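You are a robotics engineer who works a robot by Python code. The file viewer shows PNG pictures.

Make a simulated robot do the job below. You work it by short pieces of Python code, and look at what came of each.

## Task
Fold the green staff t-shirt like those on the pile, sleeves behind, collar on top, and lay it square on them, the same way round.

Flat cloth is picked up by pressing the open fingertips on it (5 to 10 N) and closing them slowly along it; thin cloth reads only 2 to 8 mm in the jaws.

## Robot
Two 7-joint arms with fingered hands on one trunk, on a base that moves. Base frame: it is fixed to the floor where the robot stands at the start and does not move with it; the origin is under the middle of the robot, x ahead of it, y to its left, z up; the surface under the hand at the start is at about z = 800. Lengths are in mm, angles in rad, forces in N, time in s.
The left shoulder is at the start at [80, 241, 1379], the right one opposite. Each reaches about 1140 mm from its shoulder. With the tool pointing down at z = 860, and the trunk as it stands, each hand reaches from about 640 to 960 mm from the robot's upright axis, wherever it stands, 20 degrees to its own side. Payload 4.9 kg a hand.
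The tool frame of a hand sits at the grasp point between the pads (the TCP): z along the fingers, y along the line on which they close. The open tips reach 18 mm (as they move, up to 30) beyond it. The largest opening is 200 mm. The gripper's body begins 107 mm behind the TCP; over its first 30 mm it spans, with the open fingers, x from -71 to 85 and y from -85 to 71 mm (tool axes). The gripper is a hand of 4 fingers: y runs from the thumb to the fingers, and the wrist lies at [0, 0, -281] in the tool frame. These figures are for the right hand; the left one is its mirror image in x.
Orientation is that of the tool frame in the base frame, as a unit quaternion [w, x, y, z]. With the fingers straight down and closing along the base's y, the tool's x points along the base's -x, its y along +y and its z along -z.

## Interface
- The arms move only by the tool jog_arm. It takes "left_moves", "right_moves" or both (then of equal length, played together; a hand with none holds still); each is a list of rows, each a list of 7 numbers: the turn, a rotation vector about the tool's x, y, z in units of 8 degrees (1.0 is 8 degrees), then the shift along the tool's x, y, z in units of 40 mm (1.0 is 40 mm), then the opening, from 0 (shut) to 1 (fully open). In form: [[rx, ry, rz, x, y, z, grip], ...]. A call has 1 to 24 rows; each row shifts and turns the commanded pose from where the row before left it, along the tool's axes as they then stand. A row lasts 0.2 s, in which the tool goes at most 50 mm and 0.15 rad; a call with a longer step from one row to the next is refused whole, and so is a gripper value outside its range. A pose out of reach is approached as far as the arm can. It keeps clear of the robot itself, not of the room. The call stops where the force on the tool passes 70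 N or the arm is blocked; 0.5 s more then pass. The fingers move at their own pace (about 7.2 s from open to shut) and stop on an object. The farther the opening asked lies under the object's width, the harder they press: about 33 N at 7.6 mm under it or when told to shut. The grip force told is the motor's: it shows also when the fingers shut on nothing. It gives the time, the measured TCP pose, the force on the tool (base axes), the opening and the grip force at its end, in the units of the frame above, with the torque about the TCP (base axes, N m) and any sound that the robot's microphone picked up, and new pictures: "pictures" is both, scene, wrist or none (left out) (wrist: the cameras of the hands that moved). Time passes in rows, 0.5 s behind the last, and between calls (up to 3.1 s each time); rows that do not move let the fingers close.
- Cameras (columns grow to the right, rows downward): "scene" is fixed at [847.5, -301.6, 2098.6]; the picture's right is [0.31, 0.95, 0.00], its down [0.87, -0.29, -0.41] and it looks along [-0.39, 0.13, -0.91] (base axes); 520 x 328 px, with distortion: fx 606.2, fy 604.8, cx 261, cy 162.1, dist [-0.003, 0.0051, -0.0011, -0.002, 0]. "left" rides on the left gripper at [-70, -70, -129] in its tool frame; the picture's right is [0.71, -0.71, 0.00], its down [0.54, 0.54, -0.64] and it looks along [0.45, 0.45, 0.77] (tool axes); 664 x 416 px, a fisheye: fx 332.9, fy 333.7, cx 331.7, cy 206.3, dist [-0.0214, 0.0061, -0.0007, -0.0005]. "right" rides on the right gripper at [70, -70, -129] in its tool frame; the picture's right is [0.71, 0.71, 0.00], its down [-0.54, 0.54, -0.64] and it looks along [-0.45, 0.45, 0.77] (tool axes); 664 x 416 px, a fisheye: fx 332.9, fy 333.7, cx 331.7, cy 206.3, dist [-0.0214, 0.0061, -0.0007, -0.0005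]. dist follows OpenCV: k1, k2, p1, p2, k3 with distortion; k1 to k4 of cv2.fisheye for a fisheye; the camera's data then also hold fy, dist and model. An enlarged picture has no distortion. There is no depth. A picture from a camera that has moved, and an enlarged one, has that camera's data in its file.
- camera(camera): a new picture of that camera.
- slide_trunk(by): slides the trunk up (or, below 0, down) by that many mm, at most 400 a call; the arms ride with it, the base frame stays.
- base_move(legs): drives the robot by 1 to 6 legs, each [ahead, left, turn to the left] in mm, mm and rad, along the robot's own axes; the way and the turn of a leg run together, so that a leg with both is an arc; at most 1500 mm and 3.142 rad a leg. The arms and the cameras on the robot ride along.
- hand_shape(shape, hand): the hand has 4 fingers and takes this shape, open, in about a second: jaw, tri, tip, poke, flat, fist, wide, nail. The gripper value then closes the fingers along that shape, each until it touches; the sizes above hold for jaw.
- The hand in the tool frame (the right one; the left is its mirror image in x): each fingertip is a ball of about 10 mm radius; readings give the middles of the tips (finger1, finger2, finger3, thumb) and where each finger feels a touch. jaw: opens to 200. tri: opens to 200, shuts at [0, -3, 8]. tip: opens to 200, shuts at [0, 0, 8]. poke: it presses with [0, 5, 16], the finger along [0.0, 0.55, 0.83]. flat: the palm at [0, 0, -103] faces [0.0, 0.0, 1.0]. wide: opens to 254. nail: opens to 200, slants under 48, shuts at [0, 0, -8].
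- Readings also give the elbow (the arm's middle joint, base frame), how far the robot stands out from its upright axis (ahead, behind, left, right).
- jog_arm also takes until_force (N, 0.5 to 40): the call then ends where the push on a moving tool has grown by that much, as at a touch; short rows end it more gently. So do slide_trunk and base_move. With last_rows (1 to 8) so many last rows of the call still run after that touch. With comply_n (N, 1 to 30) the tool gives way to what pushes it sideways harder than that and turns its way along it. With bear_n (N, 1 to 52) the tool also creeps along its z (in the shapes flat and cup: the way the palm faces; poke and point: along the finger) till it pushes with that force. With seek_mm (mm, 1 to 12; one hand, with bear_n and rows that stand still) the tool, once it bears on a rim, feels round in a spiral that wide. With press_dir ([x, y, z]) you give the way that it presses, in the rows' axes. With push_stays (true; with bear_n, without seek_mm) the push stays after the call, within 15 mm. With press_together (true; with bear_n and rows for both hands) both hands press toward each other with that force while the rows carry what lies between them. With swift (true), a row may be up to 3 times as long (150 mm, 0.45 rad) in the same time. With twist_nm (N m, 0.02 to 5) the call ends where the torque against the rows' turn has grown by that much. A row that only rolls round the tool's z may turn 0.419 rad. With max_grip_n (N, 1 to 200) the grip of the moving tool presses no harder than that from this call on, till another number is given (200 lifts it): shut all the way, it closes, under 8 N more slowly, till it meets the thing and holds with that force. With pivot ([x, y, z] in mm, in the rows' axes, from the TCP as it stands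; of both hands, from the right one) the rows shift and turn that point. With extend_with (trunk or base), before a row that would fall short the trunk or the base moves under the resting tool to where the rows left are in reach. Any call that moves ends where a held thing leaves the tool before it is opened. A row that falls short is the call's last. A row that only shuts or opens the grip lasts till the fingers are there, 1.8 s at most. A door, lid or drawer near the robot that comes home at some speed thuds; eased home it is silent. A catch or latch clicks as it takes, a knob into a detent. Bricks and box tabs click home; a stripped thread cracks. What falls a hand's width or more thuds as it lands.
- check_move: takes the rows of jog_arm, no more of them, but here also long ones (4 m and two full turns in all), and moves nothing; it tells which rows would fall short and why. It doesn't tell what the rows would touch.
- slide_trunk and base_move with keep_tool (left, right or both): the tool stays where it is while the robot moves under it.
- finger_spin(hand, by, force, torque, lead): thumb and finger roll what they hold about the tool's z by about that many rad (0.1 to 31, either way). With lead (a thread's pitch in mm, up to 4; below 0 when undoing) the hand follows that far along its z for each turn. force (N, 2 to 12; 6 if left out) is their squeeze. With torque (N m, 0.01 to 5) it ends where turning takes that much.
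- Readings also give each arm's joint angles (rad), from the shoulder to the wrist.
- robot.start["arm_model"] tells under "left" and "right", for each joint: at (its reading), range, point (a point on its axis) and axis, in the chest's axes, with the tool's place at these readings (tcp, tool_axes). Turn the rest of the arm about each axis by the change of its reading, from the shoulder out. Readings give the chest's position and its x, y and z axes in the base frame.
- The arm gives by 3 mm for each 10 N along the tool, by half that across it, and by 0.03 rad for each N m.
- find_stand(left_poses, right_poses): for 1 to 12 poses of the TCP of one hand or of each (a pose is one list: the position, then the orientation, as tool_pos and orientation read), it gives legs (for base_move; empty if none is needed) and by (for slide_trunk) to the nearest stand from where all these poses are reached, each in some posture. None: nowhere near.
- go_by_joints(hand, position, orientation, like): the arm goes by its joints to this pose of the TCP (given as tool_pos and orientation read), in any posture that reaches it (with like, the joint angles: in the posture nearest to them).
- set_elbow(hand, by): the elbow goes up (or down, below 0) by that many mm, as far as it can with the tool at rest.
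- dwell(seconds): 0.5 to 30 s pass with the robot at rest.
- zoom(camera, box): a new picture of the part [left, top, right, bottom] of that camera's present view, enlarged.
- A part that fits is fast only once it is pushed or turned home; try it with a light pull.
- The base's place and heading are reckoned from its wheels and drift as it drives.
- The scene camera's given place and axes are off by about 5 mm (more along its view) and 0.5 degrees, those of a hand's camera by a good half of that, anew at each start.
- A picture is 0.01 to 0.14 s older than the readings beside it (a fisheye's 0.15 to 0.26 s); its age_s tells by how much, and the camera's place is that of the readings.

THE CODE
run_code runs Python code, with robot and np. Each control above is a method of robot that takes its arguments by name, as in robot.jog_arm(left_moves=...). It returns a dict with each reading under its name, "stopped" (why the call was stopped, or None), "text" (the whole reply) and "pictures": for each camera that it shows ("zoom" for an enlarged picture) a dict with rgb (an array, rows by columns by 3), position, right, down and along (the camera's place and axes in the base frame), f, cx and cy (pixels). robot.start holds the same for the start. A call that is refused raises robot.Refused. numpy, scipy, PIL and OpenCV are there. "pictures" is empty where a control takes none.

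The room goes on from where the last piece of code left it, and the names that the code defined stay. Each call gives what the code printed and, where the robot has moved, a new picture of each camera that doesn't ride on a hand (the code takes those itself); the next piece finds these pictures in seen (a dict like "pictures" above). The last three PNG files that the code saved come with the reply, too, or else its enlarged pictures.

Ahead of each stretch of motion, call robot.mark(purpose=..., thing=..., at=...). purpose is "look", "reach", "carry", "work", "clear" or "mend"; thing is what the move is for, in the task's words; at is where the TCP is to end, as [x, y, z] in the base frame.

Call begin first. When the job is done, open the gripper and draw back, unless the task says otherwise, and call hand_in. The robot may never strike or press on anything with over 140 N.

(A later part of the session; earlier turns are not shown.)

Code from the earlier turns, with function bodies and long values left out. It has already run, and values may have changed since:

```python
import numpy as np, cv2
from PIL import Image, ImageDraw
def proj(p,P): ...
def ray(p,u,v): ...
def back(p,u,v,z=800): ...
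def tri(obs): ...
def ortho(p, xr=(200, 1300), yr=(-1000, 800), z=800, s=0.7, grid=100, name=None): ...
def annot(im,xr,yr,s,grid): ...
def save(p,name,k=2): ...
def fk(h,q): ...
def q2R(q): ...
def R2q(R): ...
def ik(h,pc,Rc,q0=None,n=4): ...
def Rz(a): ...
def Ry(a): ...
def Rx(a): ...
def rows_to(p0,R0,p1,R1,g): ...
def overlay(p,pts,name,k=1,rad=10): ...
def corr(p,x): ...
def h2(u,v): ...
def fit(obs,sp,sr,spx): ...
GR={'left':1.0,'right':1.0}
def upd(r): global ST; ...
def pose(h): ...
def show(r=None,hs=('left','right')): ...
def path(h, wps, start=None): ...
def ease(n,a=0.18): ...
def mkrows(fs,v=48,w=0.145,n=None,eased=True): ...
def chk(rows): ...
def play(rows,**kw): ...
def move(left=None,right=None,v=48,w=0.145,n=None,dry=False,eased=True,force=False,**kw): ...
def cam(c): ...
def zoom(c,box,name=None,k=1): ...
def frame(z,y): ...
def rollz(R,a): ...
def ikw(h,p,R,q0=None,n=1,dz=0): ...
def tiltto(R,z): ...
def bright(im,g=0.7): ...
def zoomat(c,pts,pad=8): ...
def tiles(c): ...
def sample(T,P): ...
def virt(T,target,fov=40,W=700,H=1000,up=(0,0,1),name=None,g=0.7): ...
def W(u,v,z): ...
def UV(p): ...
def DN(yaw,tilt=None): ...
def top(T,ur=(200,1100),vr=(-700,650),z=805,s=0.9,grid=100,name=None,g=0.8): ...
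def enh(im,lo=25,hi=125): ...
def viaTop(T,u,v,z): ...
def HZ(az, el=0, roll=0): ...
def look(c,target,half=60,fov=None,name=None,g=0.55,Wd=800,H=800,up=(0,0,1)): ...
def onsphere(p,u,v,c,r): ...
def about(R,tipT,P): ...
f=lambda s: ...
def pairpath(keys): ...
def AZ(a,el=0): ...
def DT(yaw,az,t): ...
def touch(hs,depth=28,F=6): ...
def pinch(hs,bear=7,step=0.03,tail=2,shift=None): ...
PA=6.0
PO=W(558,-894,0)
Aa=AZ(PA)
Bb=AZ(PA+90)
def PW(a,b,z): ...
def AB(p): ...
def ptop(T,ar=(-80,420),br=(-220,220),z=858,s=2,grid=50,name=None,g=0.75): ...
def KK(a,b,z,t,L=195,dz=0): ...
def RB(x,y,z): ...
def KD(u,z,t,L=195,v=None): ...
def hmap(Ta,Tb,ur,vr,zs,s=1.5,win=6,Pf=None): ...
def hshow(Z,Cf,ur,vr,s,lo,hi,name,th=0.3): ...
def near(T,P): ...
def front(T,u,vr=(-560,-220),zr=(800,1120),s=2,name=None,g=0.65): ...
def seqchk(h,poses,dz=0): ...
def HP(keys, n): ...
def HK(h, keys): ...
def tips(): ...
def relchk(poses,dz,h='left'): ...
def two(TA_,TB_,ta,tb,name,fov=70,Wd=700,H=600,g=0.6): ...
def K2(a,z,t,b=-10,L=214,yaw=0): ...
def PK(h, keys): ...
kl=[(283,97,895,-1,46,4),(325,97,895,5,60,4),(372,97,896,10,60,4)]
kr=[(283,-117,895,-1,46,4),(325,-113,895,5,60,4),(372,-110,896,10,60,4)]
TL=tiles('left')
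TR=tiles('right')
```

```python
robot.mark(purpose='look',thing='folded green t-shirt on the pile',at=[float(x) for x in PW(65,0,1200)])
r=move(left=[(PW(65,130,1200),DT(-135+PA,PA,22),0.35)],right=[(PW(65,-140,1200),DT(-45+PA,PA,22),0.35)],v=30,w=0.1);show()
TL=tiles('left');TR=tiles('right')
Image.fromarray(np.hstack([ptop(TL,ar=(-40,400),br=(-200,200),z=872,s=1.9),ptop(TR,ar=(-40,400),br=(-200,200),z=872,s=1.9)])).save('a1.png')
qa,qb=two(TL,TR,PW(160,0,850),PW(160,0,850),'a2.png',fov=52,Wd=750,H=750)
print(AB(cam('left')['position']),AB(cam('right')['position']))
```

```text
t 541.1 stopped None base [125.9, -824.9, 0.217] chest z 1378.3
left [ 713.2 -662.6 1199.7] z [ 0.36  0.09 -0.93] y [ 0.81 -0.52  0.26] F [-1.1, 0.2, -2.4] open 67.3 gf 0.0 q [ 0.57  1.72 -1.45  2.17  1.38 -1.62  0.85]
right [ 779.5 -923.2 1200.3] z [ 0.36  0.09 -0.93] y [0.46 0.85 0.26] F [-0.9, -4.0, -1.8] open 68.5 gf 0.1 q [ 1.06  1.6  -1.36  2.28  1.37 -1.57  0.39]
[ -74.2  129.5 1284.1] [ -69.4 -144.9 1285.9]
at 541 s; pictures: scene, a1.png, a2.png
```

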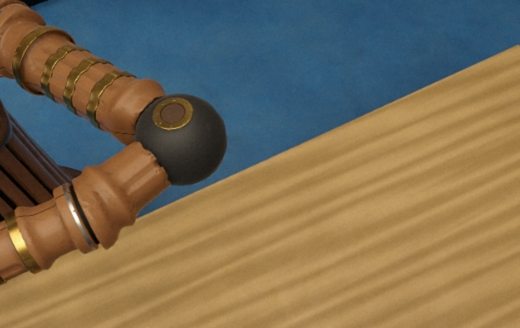

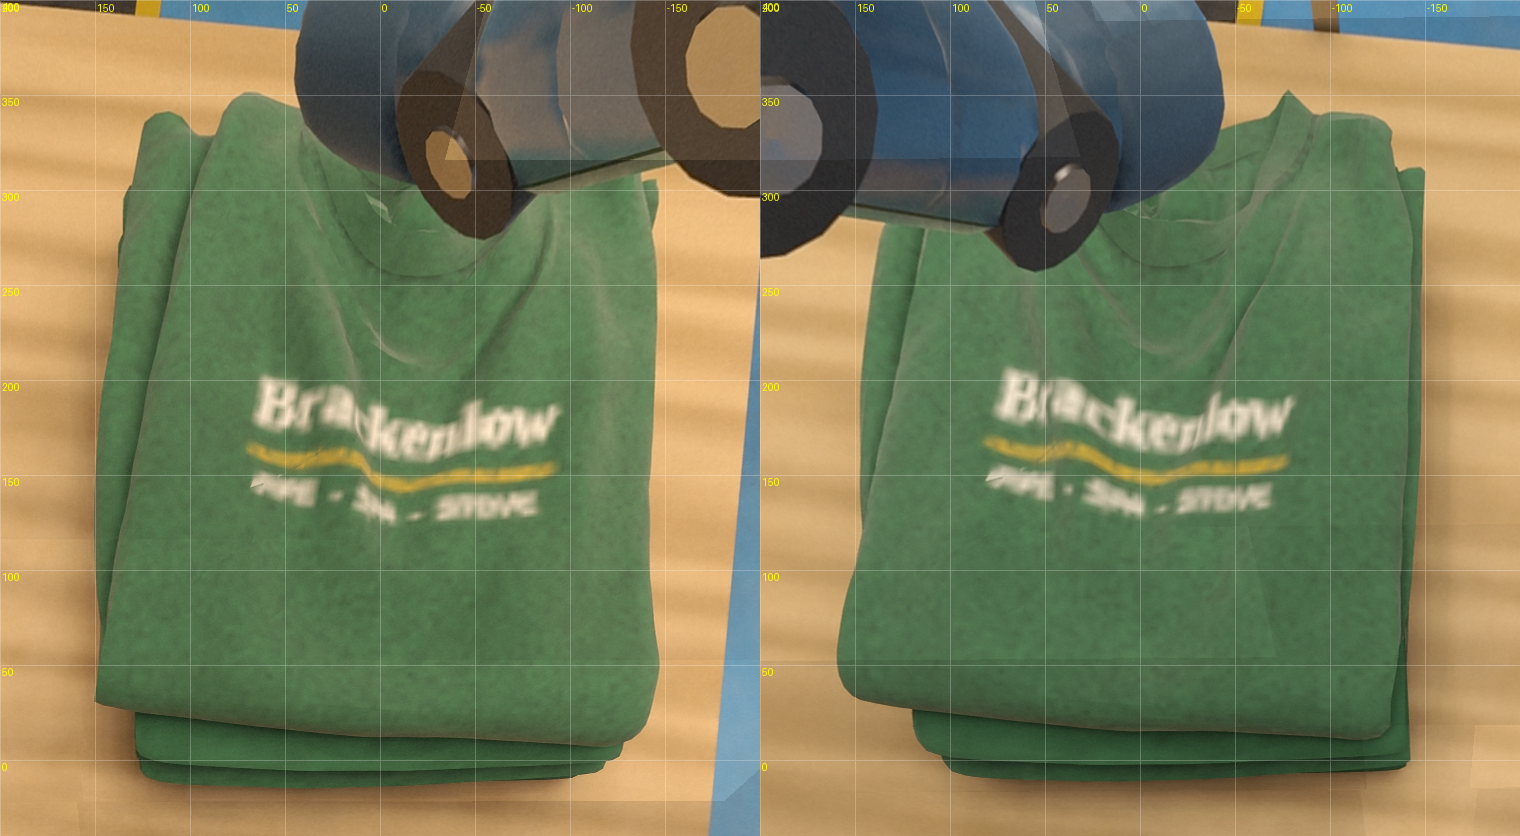

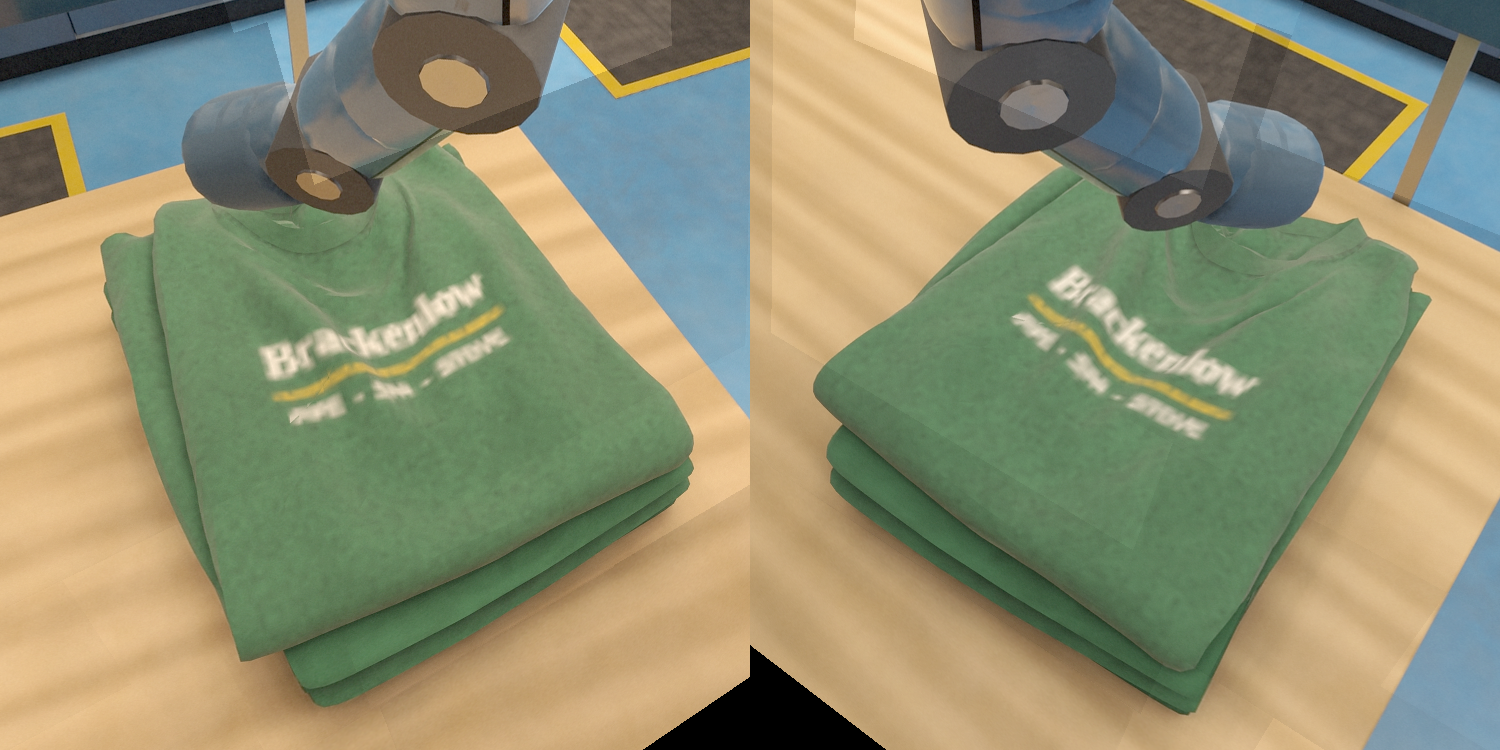

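```python
import cv2
def gridimg(T,z,ar,br,s):
    Wd=int((br[1]-br[0])*s);H=int((ar[1]-ar[0])*s)
    bb=br[1]-(np.arange(Wd)+.5)/s;aa=ar[1]-(np.arange(H)+.5)/s
    A_,B_=np.meshgrid(aa,bb,indexing='ij')
    im=sample(T,PO+A_[...,None]*Aa+B_[...,None]*Bb+np.array([0,0,z])).astype(np.float32)
    g=np.log(im.mean(2)+5);return cv2.GaussianBlur(g,(0,0),1.0*s)-cv2.GaussianBlur(g,(0,0),5*s)
def hmap(ar=(-20,380),br=(-180,180),s=1,zs=np.arange(800,925,3),sig=9):
    zl=zoomat('left',[PW(a,b,860) for a in ar for b in br],pad=2);zr=zoomat('right',[PW(a,b,860) for a in ar for b in br],pad=2)
    S=[]
    for z in zs:
        a=gridimg(TL,z,ar,br,s);b=gridimg(TR,z,ar,br,s);best=None
        for d in (-3,-2,-1,0,1,2,3):
            b2=np.roll(b,d,0);G=lambda x:cv2.GaussianBlur(x,(0,0),sig*s)
            c=G(a*b2)/np.sqrt(G(a*a)*G(b2*b2)+1e-12)
            best=c[None] if best is None else np.r_[best,c[None]]
        S.append(best)
    S=np.array(S);d=int(np.argmax(S.max(0)[:,60:300,60:300].mean((1,2))));S=S[:,d]
    return zs[S.argmax(0)],S.max(0),d-3
Hm,Cm,d=hmap();print('row shift',d)
print('a\\b',*['%4d'%b for b in range(140,-141,-20)])
for a in range(340,9,-20):
    print('%3d'%a,*[('%4d'%Hm[380-a,180-b]) if Cm[380-a,180-b]>0.4 else '   .' for b in range(140,-141,-20)])
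```

```text
row shift 3
a\b  140  120  100   80   60   40   20    0  -20  -40  -60  -80 -100 -120 -140
340    .    .  812    .    .  869    .    .    .    .  887    .    .    .    .
320    .    .    .    .    .    .    .    .    .    .    .    .    .    .    .
300    .    .    .    .    .    .    .    .    .    .    .    .    .    .    .
280  845    .    .    .    .    .    .    .    .    .    .    .    .    .  866
260  872    .  884    .    .    .    .  875    .    .  899  878  878    .  866
240  875  884  884    .    .    .    .  875    .    .  893    .    .    .  869
220  875  884  884  884    .  863    .  875  875  890  893  824    .    .  866
200    .  884  884  884  884  887    .  881  878  887  890  890    .    .  866
180    .  884  887  887  884  848  896  881  881  887  890  890  893    .  866
160  866  884  890  887  884  890  887  881  881  887  890  890  893    .  866
140  887  887  893  890  887  890  890  881  884  890  890  893  893    .  866
120  866    .  893  890  887  890  893  881  884  890  890  893    .    .  869
100  875    .  896  896  890  887  890  884  887  890  893  896  893    .  869
 80  881    .  896  896  887  884  884  887  887  923    .  896  893    .  875
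 60  887    .  893  896    .  884  881  881  884    .    .    .  893    .  878
 40  875  857  872  866  863  857  884  815  800  812  812  833  896    .  878
 20  875  857  872  875  872  872  872  869  845  857  857  857  857  830    .
at 541 s; pictures: 2755_zoom.png, 2757_zoom.png
```

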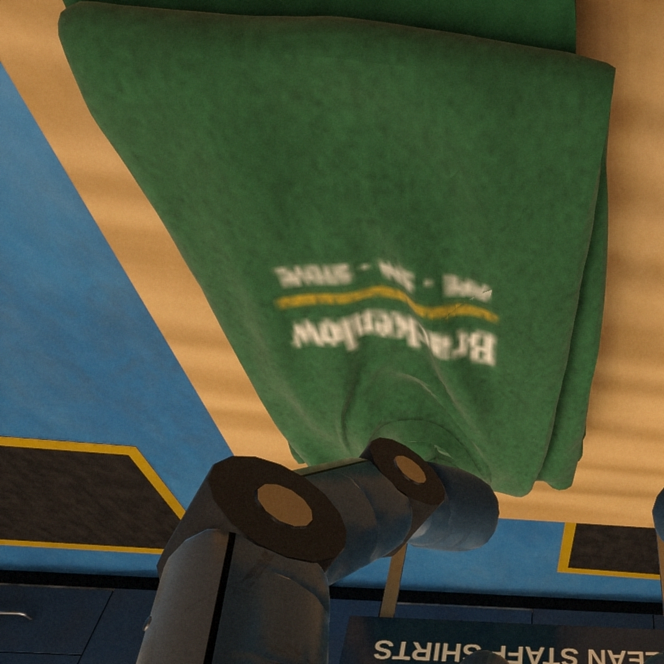

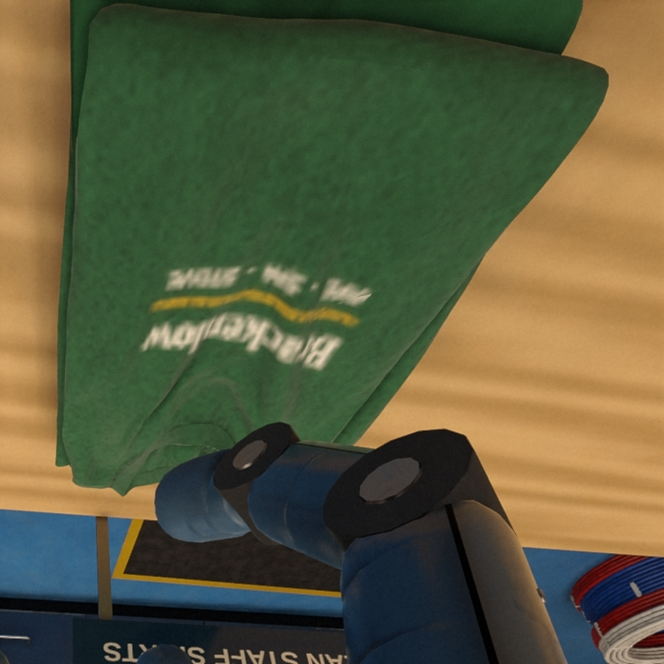

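```python
robot.mark(purpose='work',thing='folded green t-shirt: smooth the left shoulder outward',at=[float(x) for x in PW(288,102,888)])
D0=DT(-135+PA,PA,0)
r=move(left=[(PW(215,85,1040),DT(-135+PA,PA,8),0.2),(PW(292,62,925),D0,0.2)],v=44)
r=move(left=[(PW(293,61,888),D0,0.2)],v=14);show(hs=['left'])
r=move(left=[(PW(288,101,887),D0,0.2)],v=10);show(hs=['left'])
TL=tiles('left');TR=tiles('right')
Image.fromarray(np.hstack([ptop(TL,ar=(-40,400),br=(-200,200),z=880,s=1.9),ptop(TR,ar=(-40,400),br=(-200,200),z=880,s=1.9)])).save('a1.png')
virt(TL,PW(300,60,880),fov=90,W=800,H=800,name='a2.png',g=0.6);
```

```text
t 544.6 stopped None base [125.9, -824.9, 0.217] chest z 1380.2
left [ 950.6 -672.6  889. ] z [ 0.01 -0.   -1.  ] y [ 0.86 -0.51  0.01] F [0.1, 0.5, 1.1] open 39.6 gf 0.0 q [ 0.06  1.32 -1.63  0.82  1.42 -1.35  0.03]
t 546.0 stopped None base [126.0, -825.0, 0.217] chest z 1379.2
left [ 935.3 -636.4  886.7] z [-0. -0. -1.] y [ 0.86 -0.51 -0.  ] F [0.7, -2.4, 2.6] open 40.7 gf 0.0 q [ 0.16  1.33 -1.67  0.93  1.43 -1.35  0.04]
at 546 s; pictures: scene, a1.png, a2.png
```

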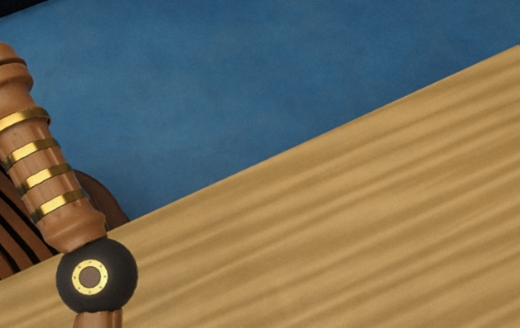

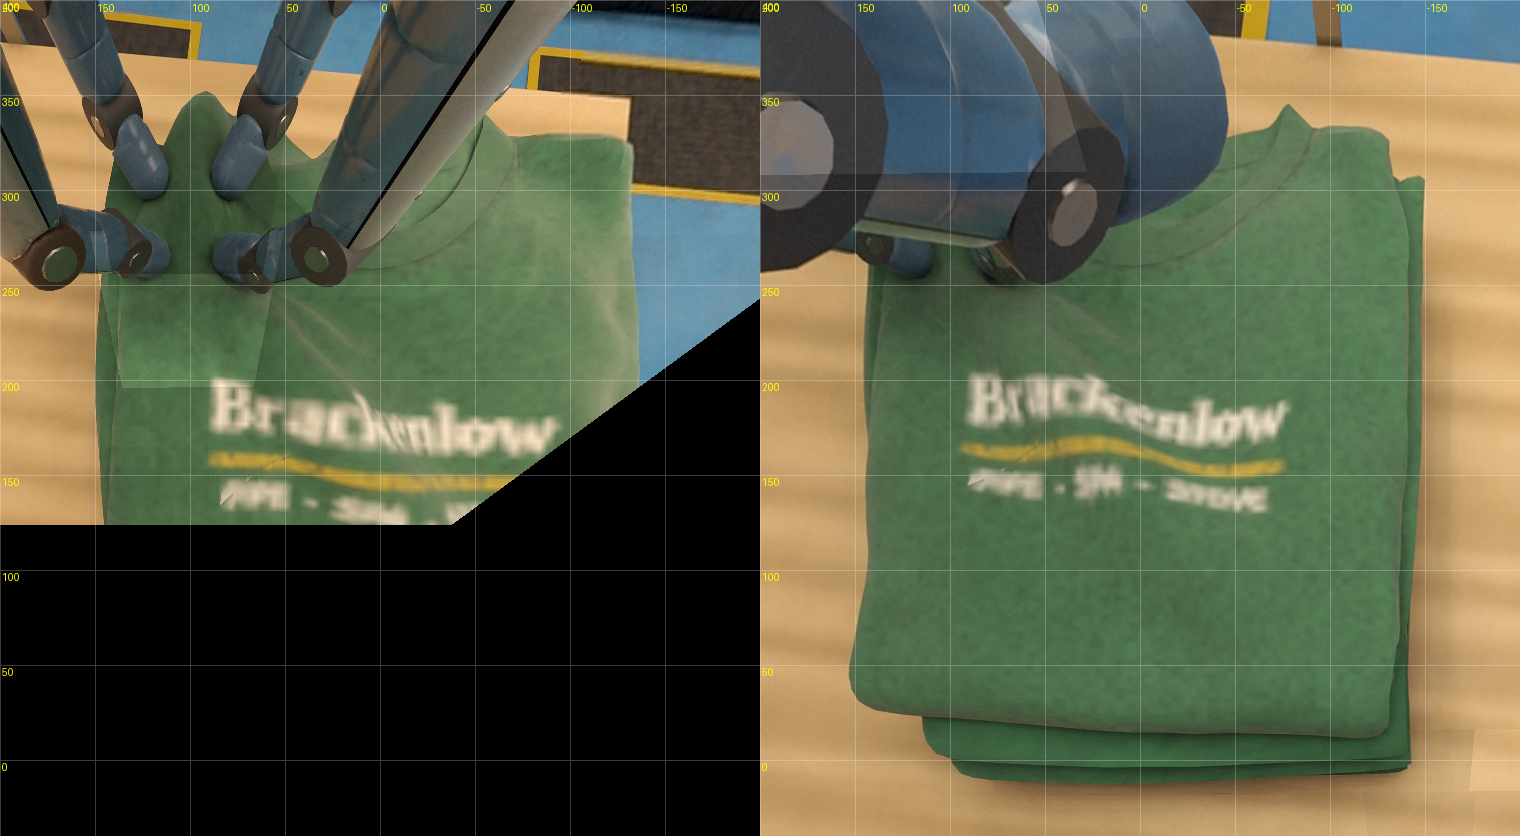

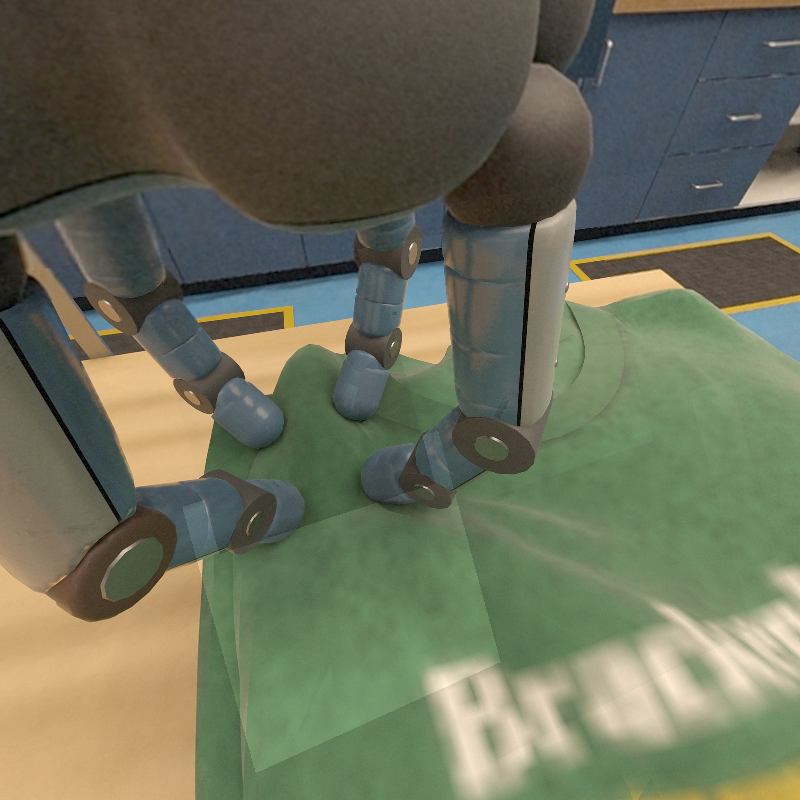

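```python
robot.mark(purpose='work',thing='folded green t-shirt: square the fold with the pile',at=[float(x) for x in PW(56,98,893)])
r=move(left=[(PW(286,102,925),D0,0.2),(PW(190,106,945),D0,0.2),(PW(82,109,930),D0,0.2),(PW(78,109,893),D0,0.2)],v=34);show(hs=['left'])
r=move(left=[(PW(57,98,893),D0,0.2)],v=8);show(hs=['left'])
TL=tiles('left');TR=tiles('right')
Image.fromarray(np.hstack([ptop(TL,ar=(-40,400),br=(-200,200),z=872,s=1.9),ptop(TR,ar=(-40,400),br=(-200,200),z=872,s=1.9)])).save('a1.png')
virt(TL,PW(30,80,860),fov=90,W=800,H=800,name='a2.png',g=0.6);
```

```text
t 549.2 stopped None base [126.0, -824.9, 0.217] chest z 1380.3
left [ 729.6 -678.4  892.9] z [-0.  0. -1.] y [ 0.86 -0.51 -0.  ] F [-0.3, 1.0, 1.2] open 38.9 gf 0.0 q [ 0.47  1.31 -1.79  1.75  1.26 -1.41  0.58]
t 550.6 stopped None base [126.0, -824.9, 0.217] chest z 1379.3
left [ 712.6 -694.3  891.9] z [ 0.01  0.   -1.  ] y [ 0.86 -0.51  0.  ] F [0.6, 1.8, 0.7] open 40.7 gf 0.1 q [ 0.46  1.31 -1.8   1.8   1.25 -1.41  0.65]
at 551 s; pictures: scene, a1.png, a2.png
```

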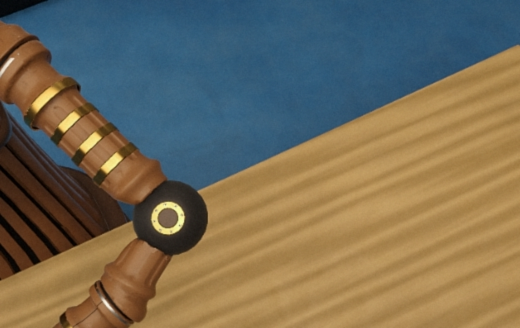

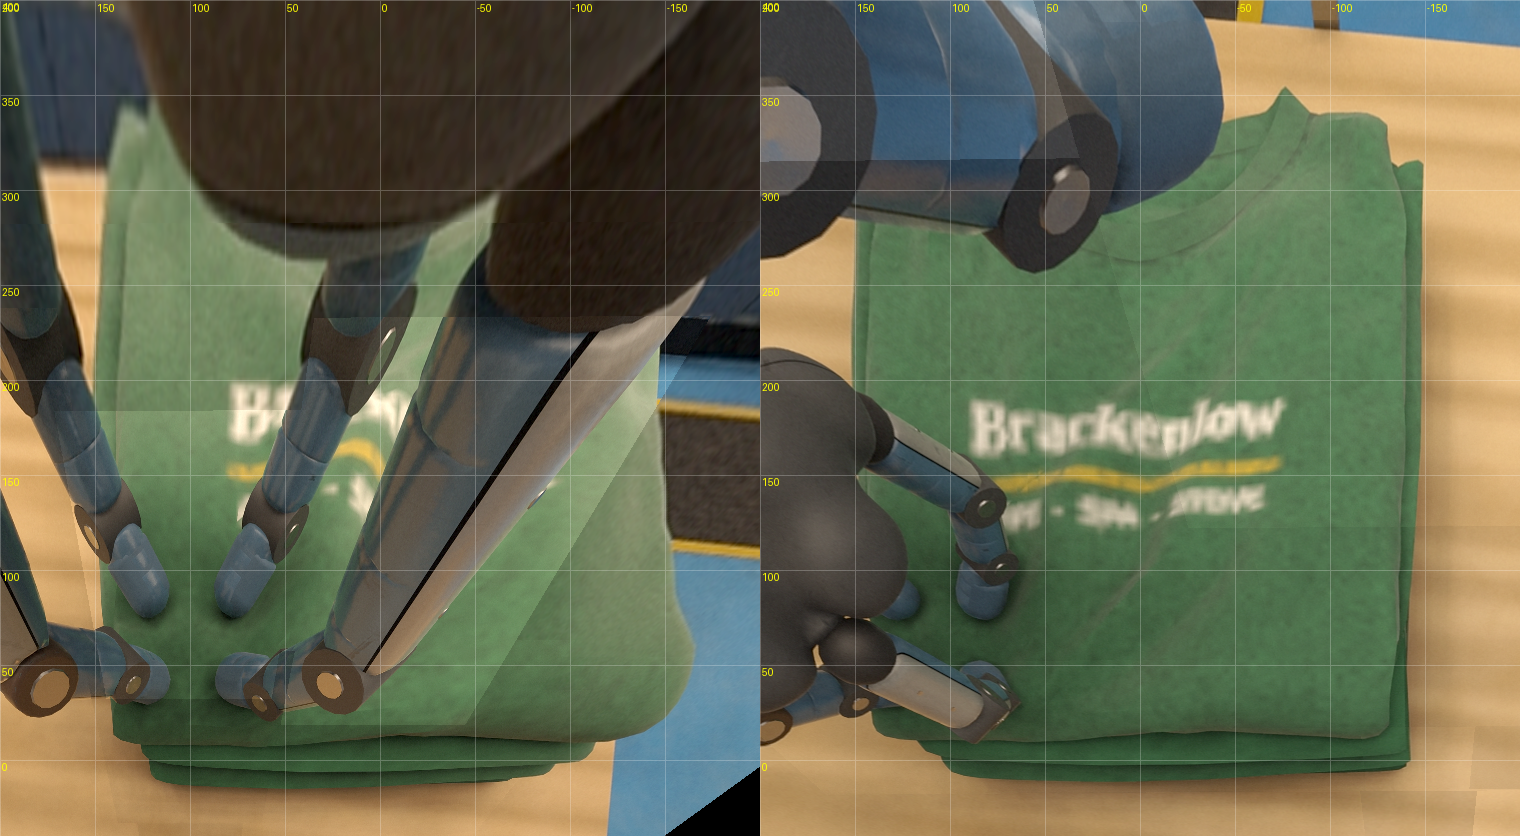

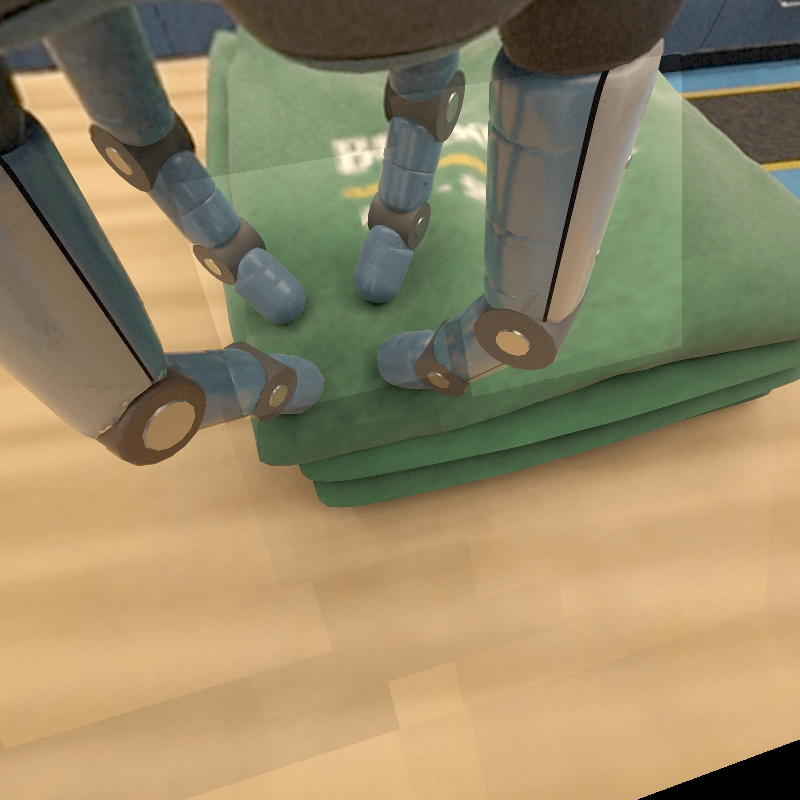

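```python
robot.mark(purpose='clear',thing='folded green t-shirt on the pile',at=[float(x) for x in PW(100,110,1215)])
r=move(left=[(PW(57,98,935),D0,0.2),(PW(70,104,1080),DT(-135+PA,PA,10),0.35),(PW(100,110,1215),DT(-135+PA,PA,25),0.35)],
       right=[(PW(100,-130,1215),DT(-45+PA,PA,25),0.35)],v=40,w=0.1);show()
TL=tiles('left');TR=tiles('right')
Image.fromarray(np.hstack([ptop(TL,ar=(-40,400),br=(-200,200),z=874,s=1.9),ptop(TR,ar=(-40,400),br=(-200,200),z=874,s=1.9)])).save('a1.png')
qa,qb=two(TL,TR,PW(170,0,850),PW(170,0,850),'a2.png',fov=52,Wd=750,H=750)
Hm,Cm,d=hmap();print('row shift',d)
print('a\\b',*['%4d'%b for b in range(140,-141,-20)])
for a in range(340,9,-20):
    print('%3d'%a,*[('%4d'%Hm[380-a,180-b]) if Cm[380-a,180-b]>0.4 else '   .' for b in range(140,-141,-20)])
```

```text
t 553.1 stopped None base [125.9, -824.9, 0.217] chest z 1379.3
left [ 751.2 -673.5 1215.3] z [ 0.4   0.11 -0.91] y [ 0.8  -0.53  0.29] F [-1.1, 0.0, -1.0] open 68.5 gf 0.1 q [ 0.51  1.71 -1.44  2.09  1.32 -1.63  0.81]
right [ 810.5 -905.2 1215. ] z [ 0.41  0.1  -0.91] y [0.44 0.85 0.29] F [0.0, -1.4, 0.6] open 68.5 gf 0.1 q [ 1.01  1.6  -1.35  2.23  1.32 -1.56  0.38]
row shift 2
a\b  140  120  100   80   60   40   20    0  -20  -40  -60  -80 -100 -120 -140
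340  875    .    .    .  836  860  866  863  869  872  866  863  857  872  875
320  875    .    .  815    .  866  869  866  869  875  869  869  872  878  878
300  875  884  887    .  881  878  875  872  896  875  872  875  878  878  866
280    .  881    .  884  881  878  878  875  878  878  878  881  884    .  863
260  869  884  884  887  881  878  878  878  878  881  914    .  884    .  863
240    .  884  884  887  887  881  878  878  878  881  800  800  887    .  863
220  884  884  884  887  890    .  815  875  878  881  839  890  890    .  863
200  884  884  884  887  890  890  881  881  878  881  887  890  890    .  863
180  881  881  884  887  887  890  887  884  881  884  887  890  890    .  863
160  878    .  887  887  887  887  890  884  878  884  887  890  890    .  863
140  878    .  887  887  887  890  890  878  884  887  887  890  890    .  863
120  860    .  887  887  887  890  890  878  884  887  890  890  890  866  866
100  860    .  887  887  887  890  887  881  887  890  893  896  893    .  869
 80  866    .  887  821    .  887    .    .    .    .  896  896  893    .  875
 60  869    .  887  887  887  887    .  878  881    .  896  896  893    .  878
 40  866  815  884  884  884  884  881  878  887  803  896  896  896    .  878
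 20  869  851  836  866  869  845  878  881  887  863  863  857  854  836    .
at 553 s; pictures: scene, a1.png, a2.png
```

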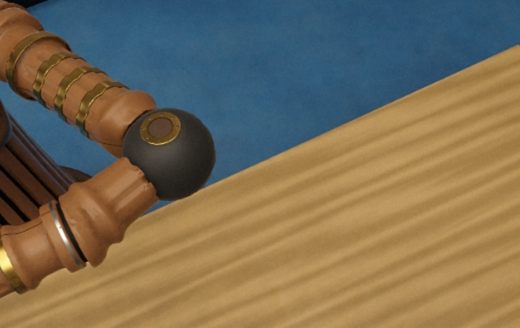

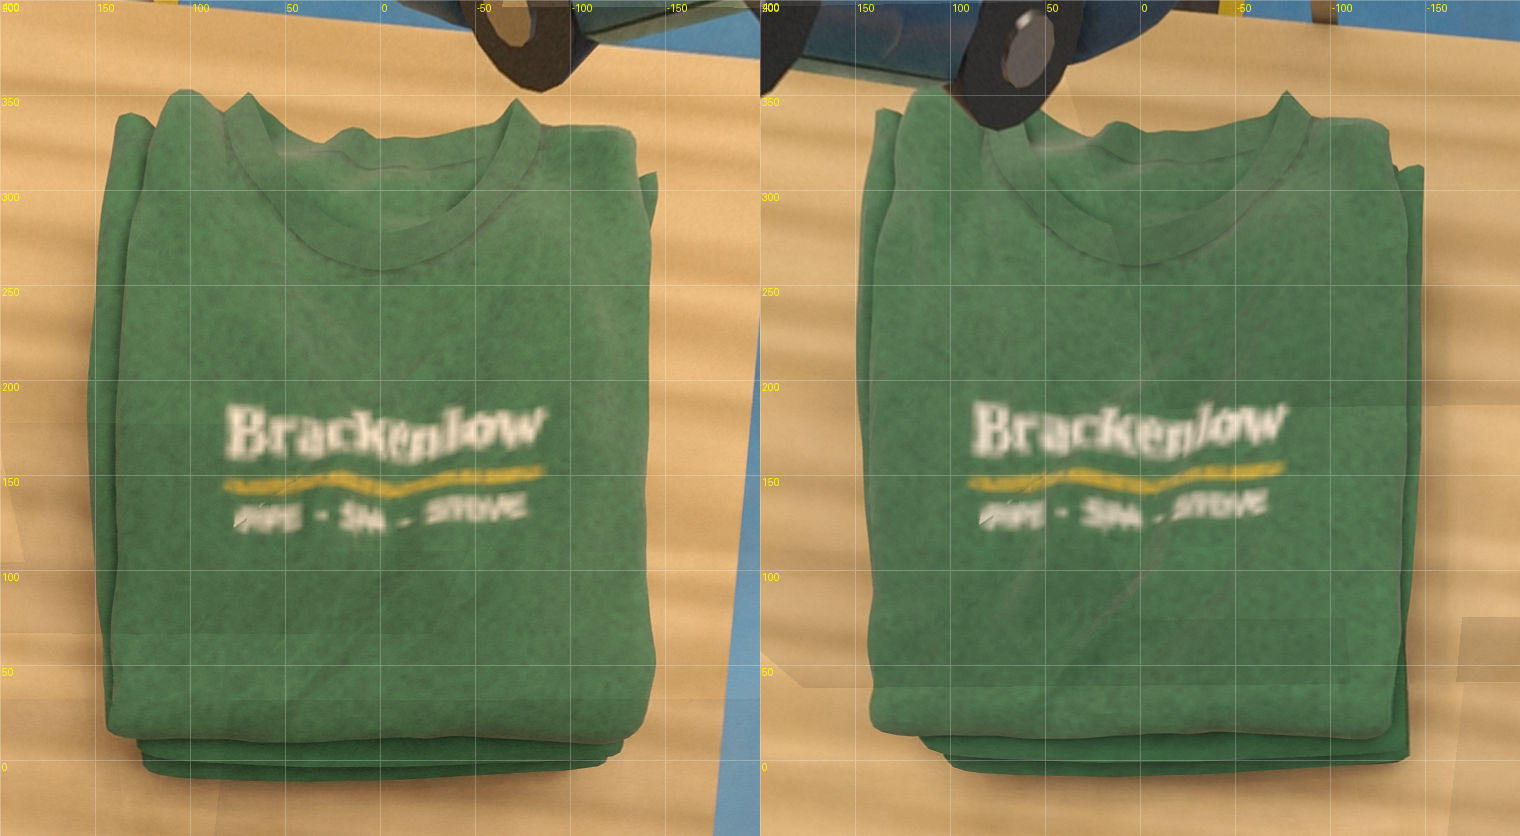

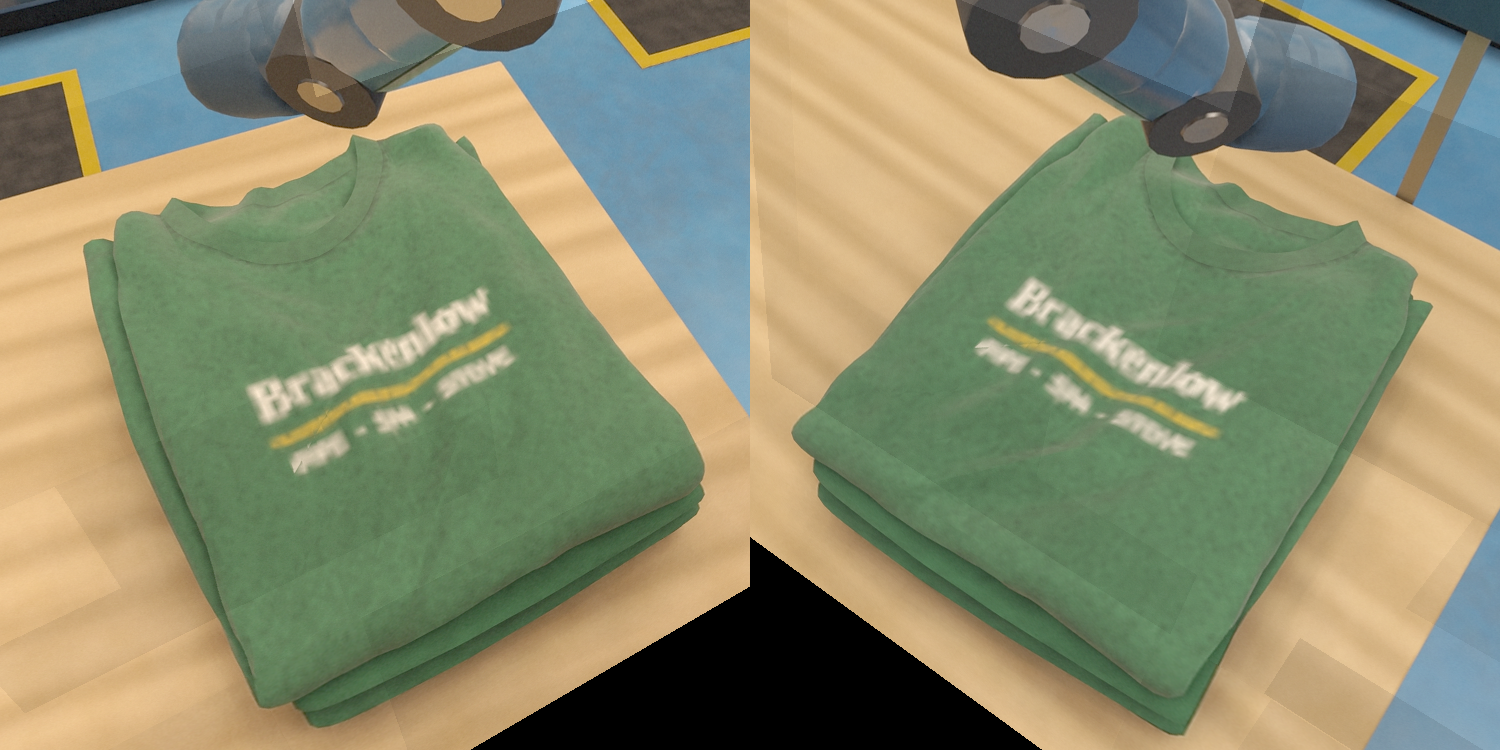

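Request:
hand_in()

```text
Handed in.
```

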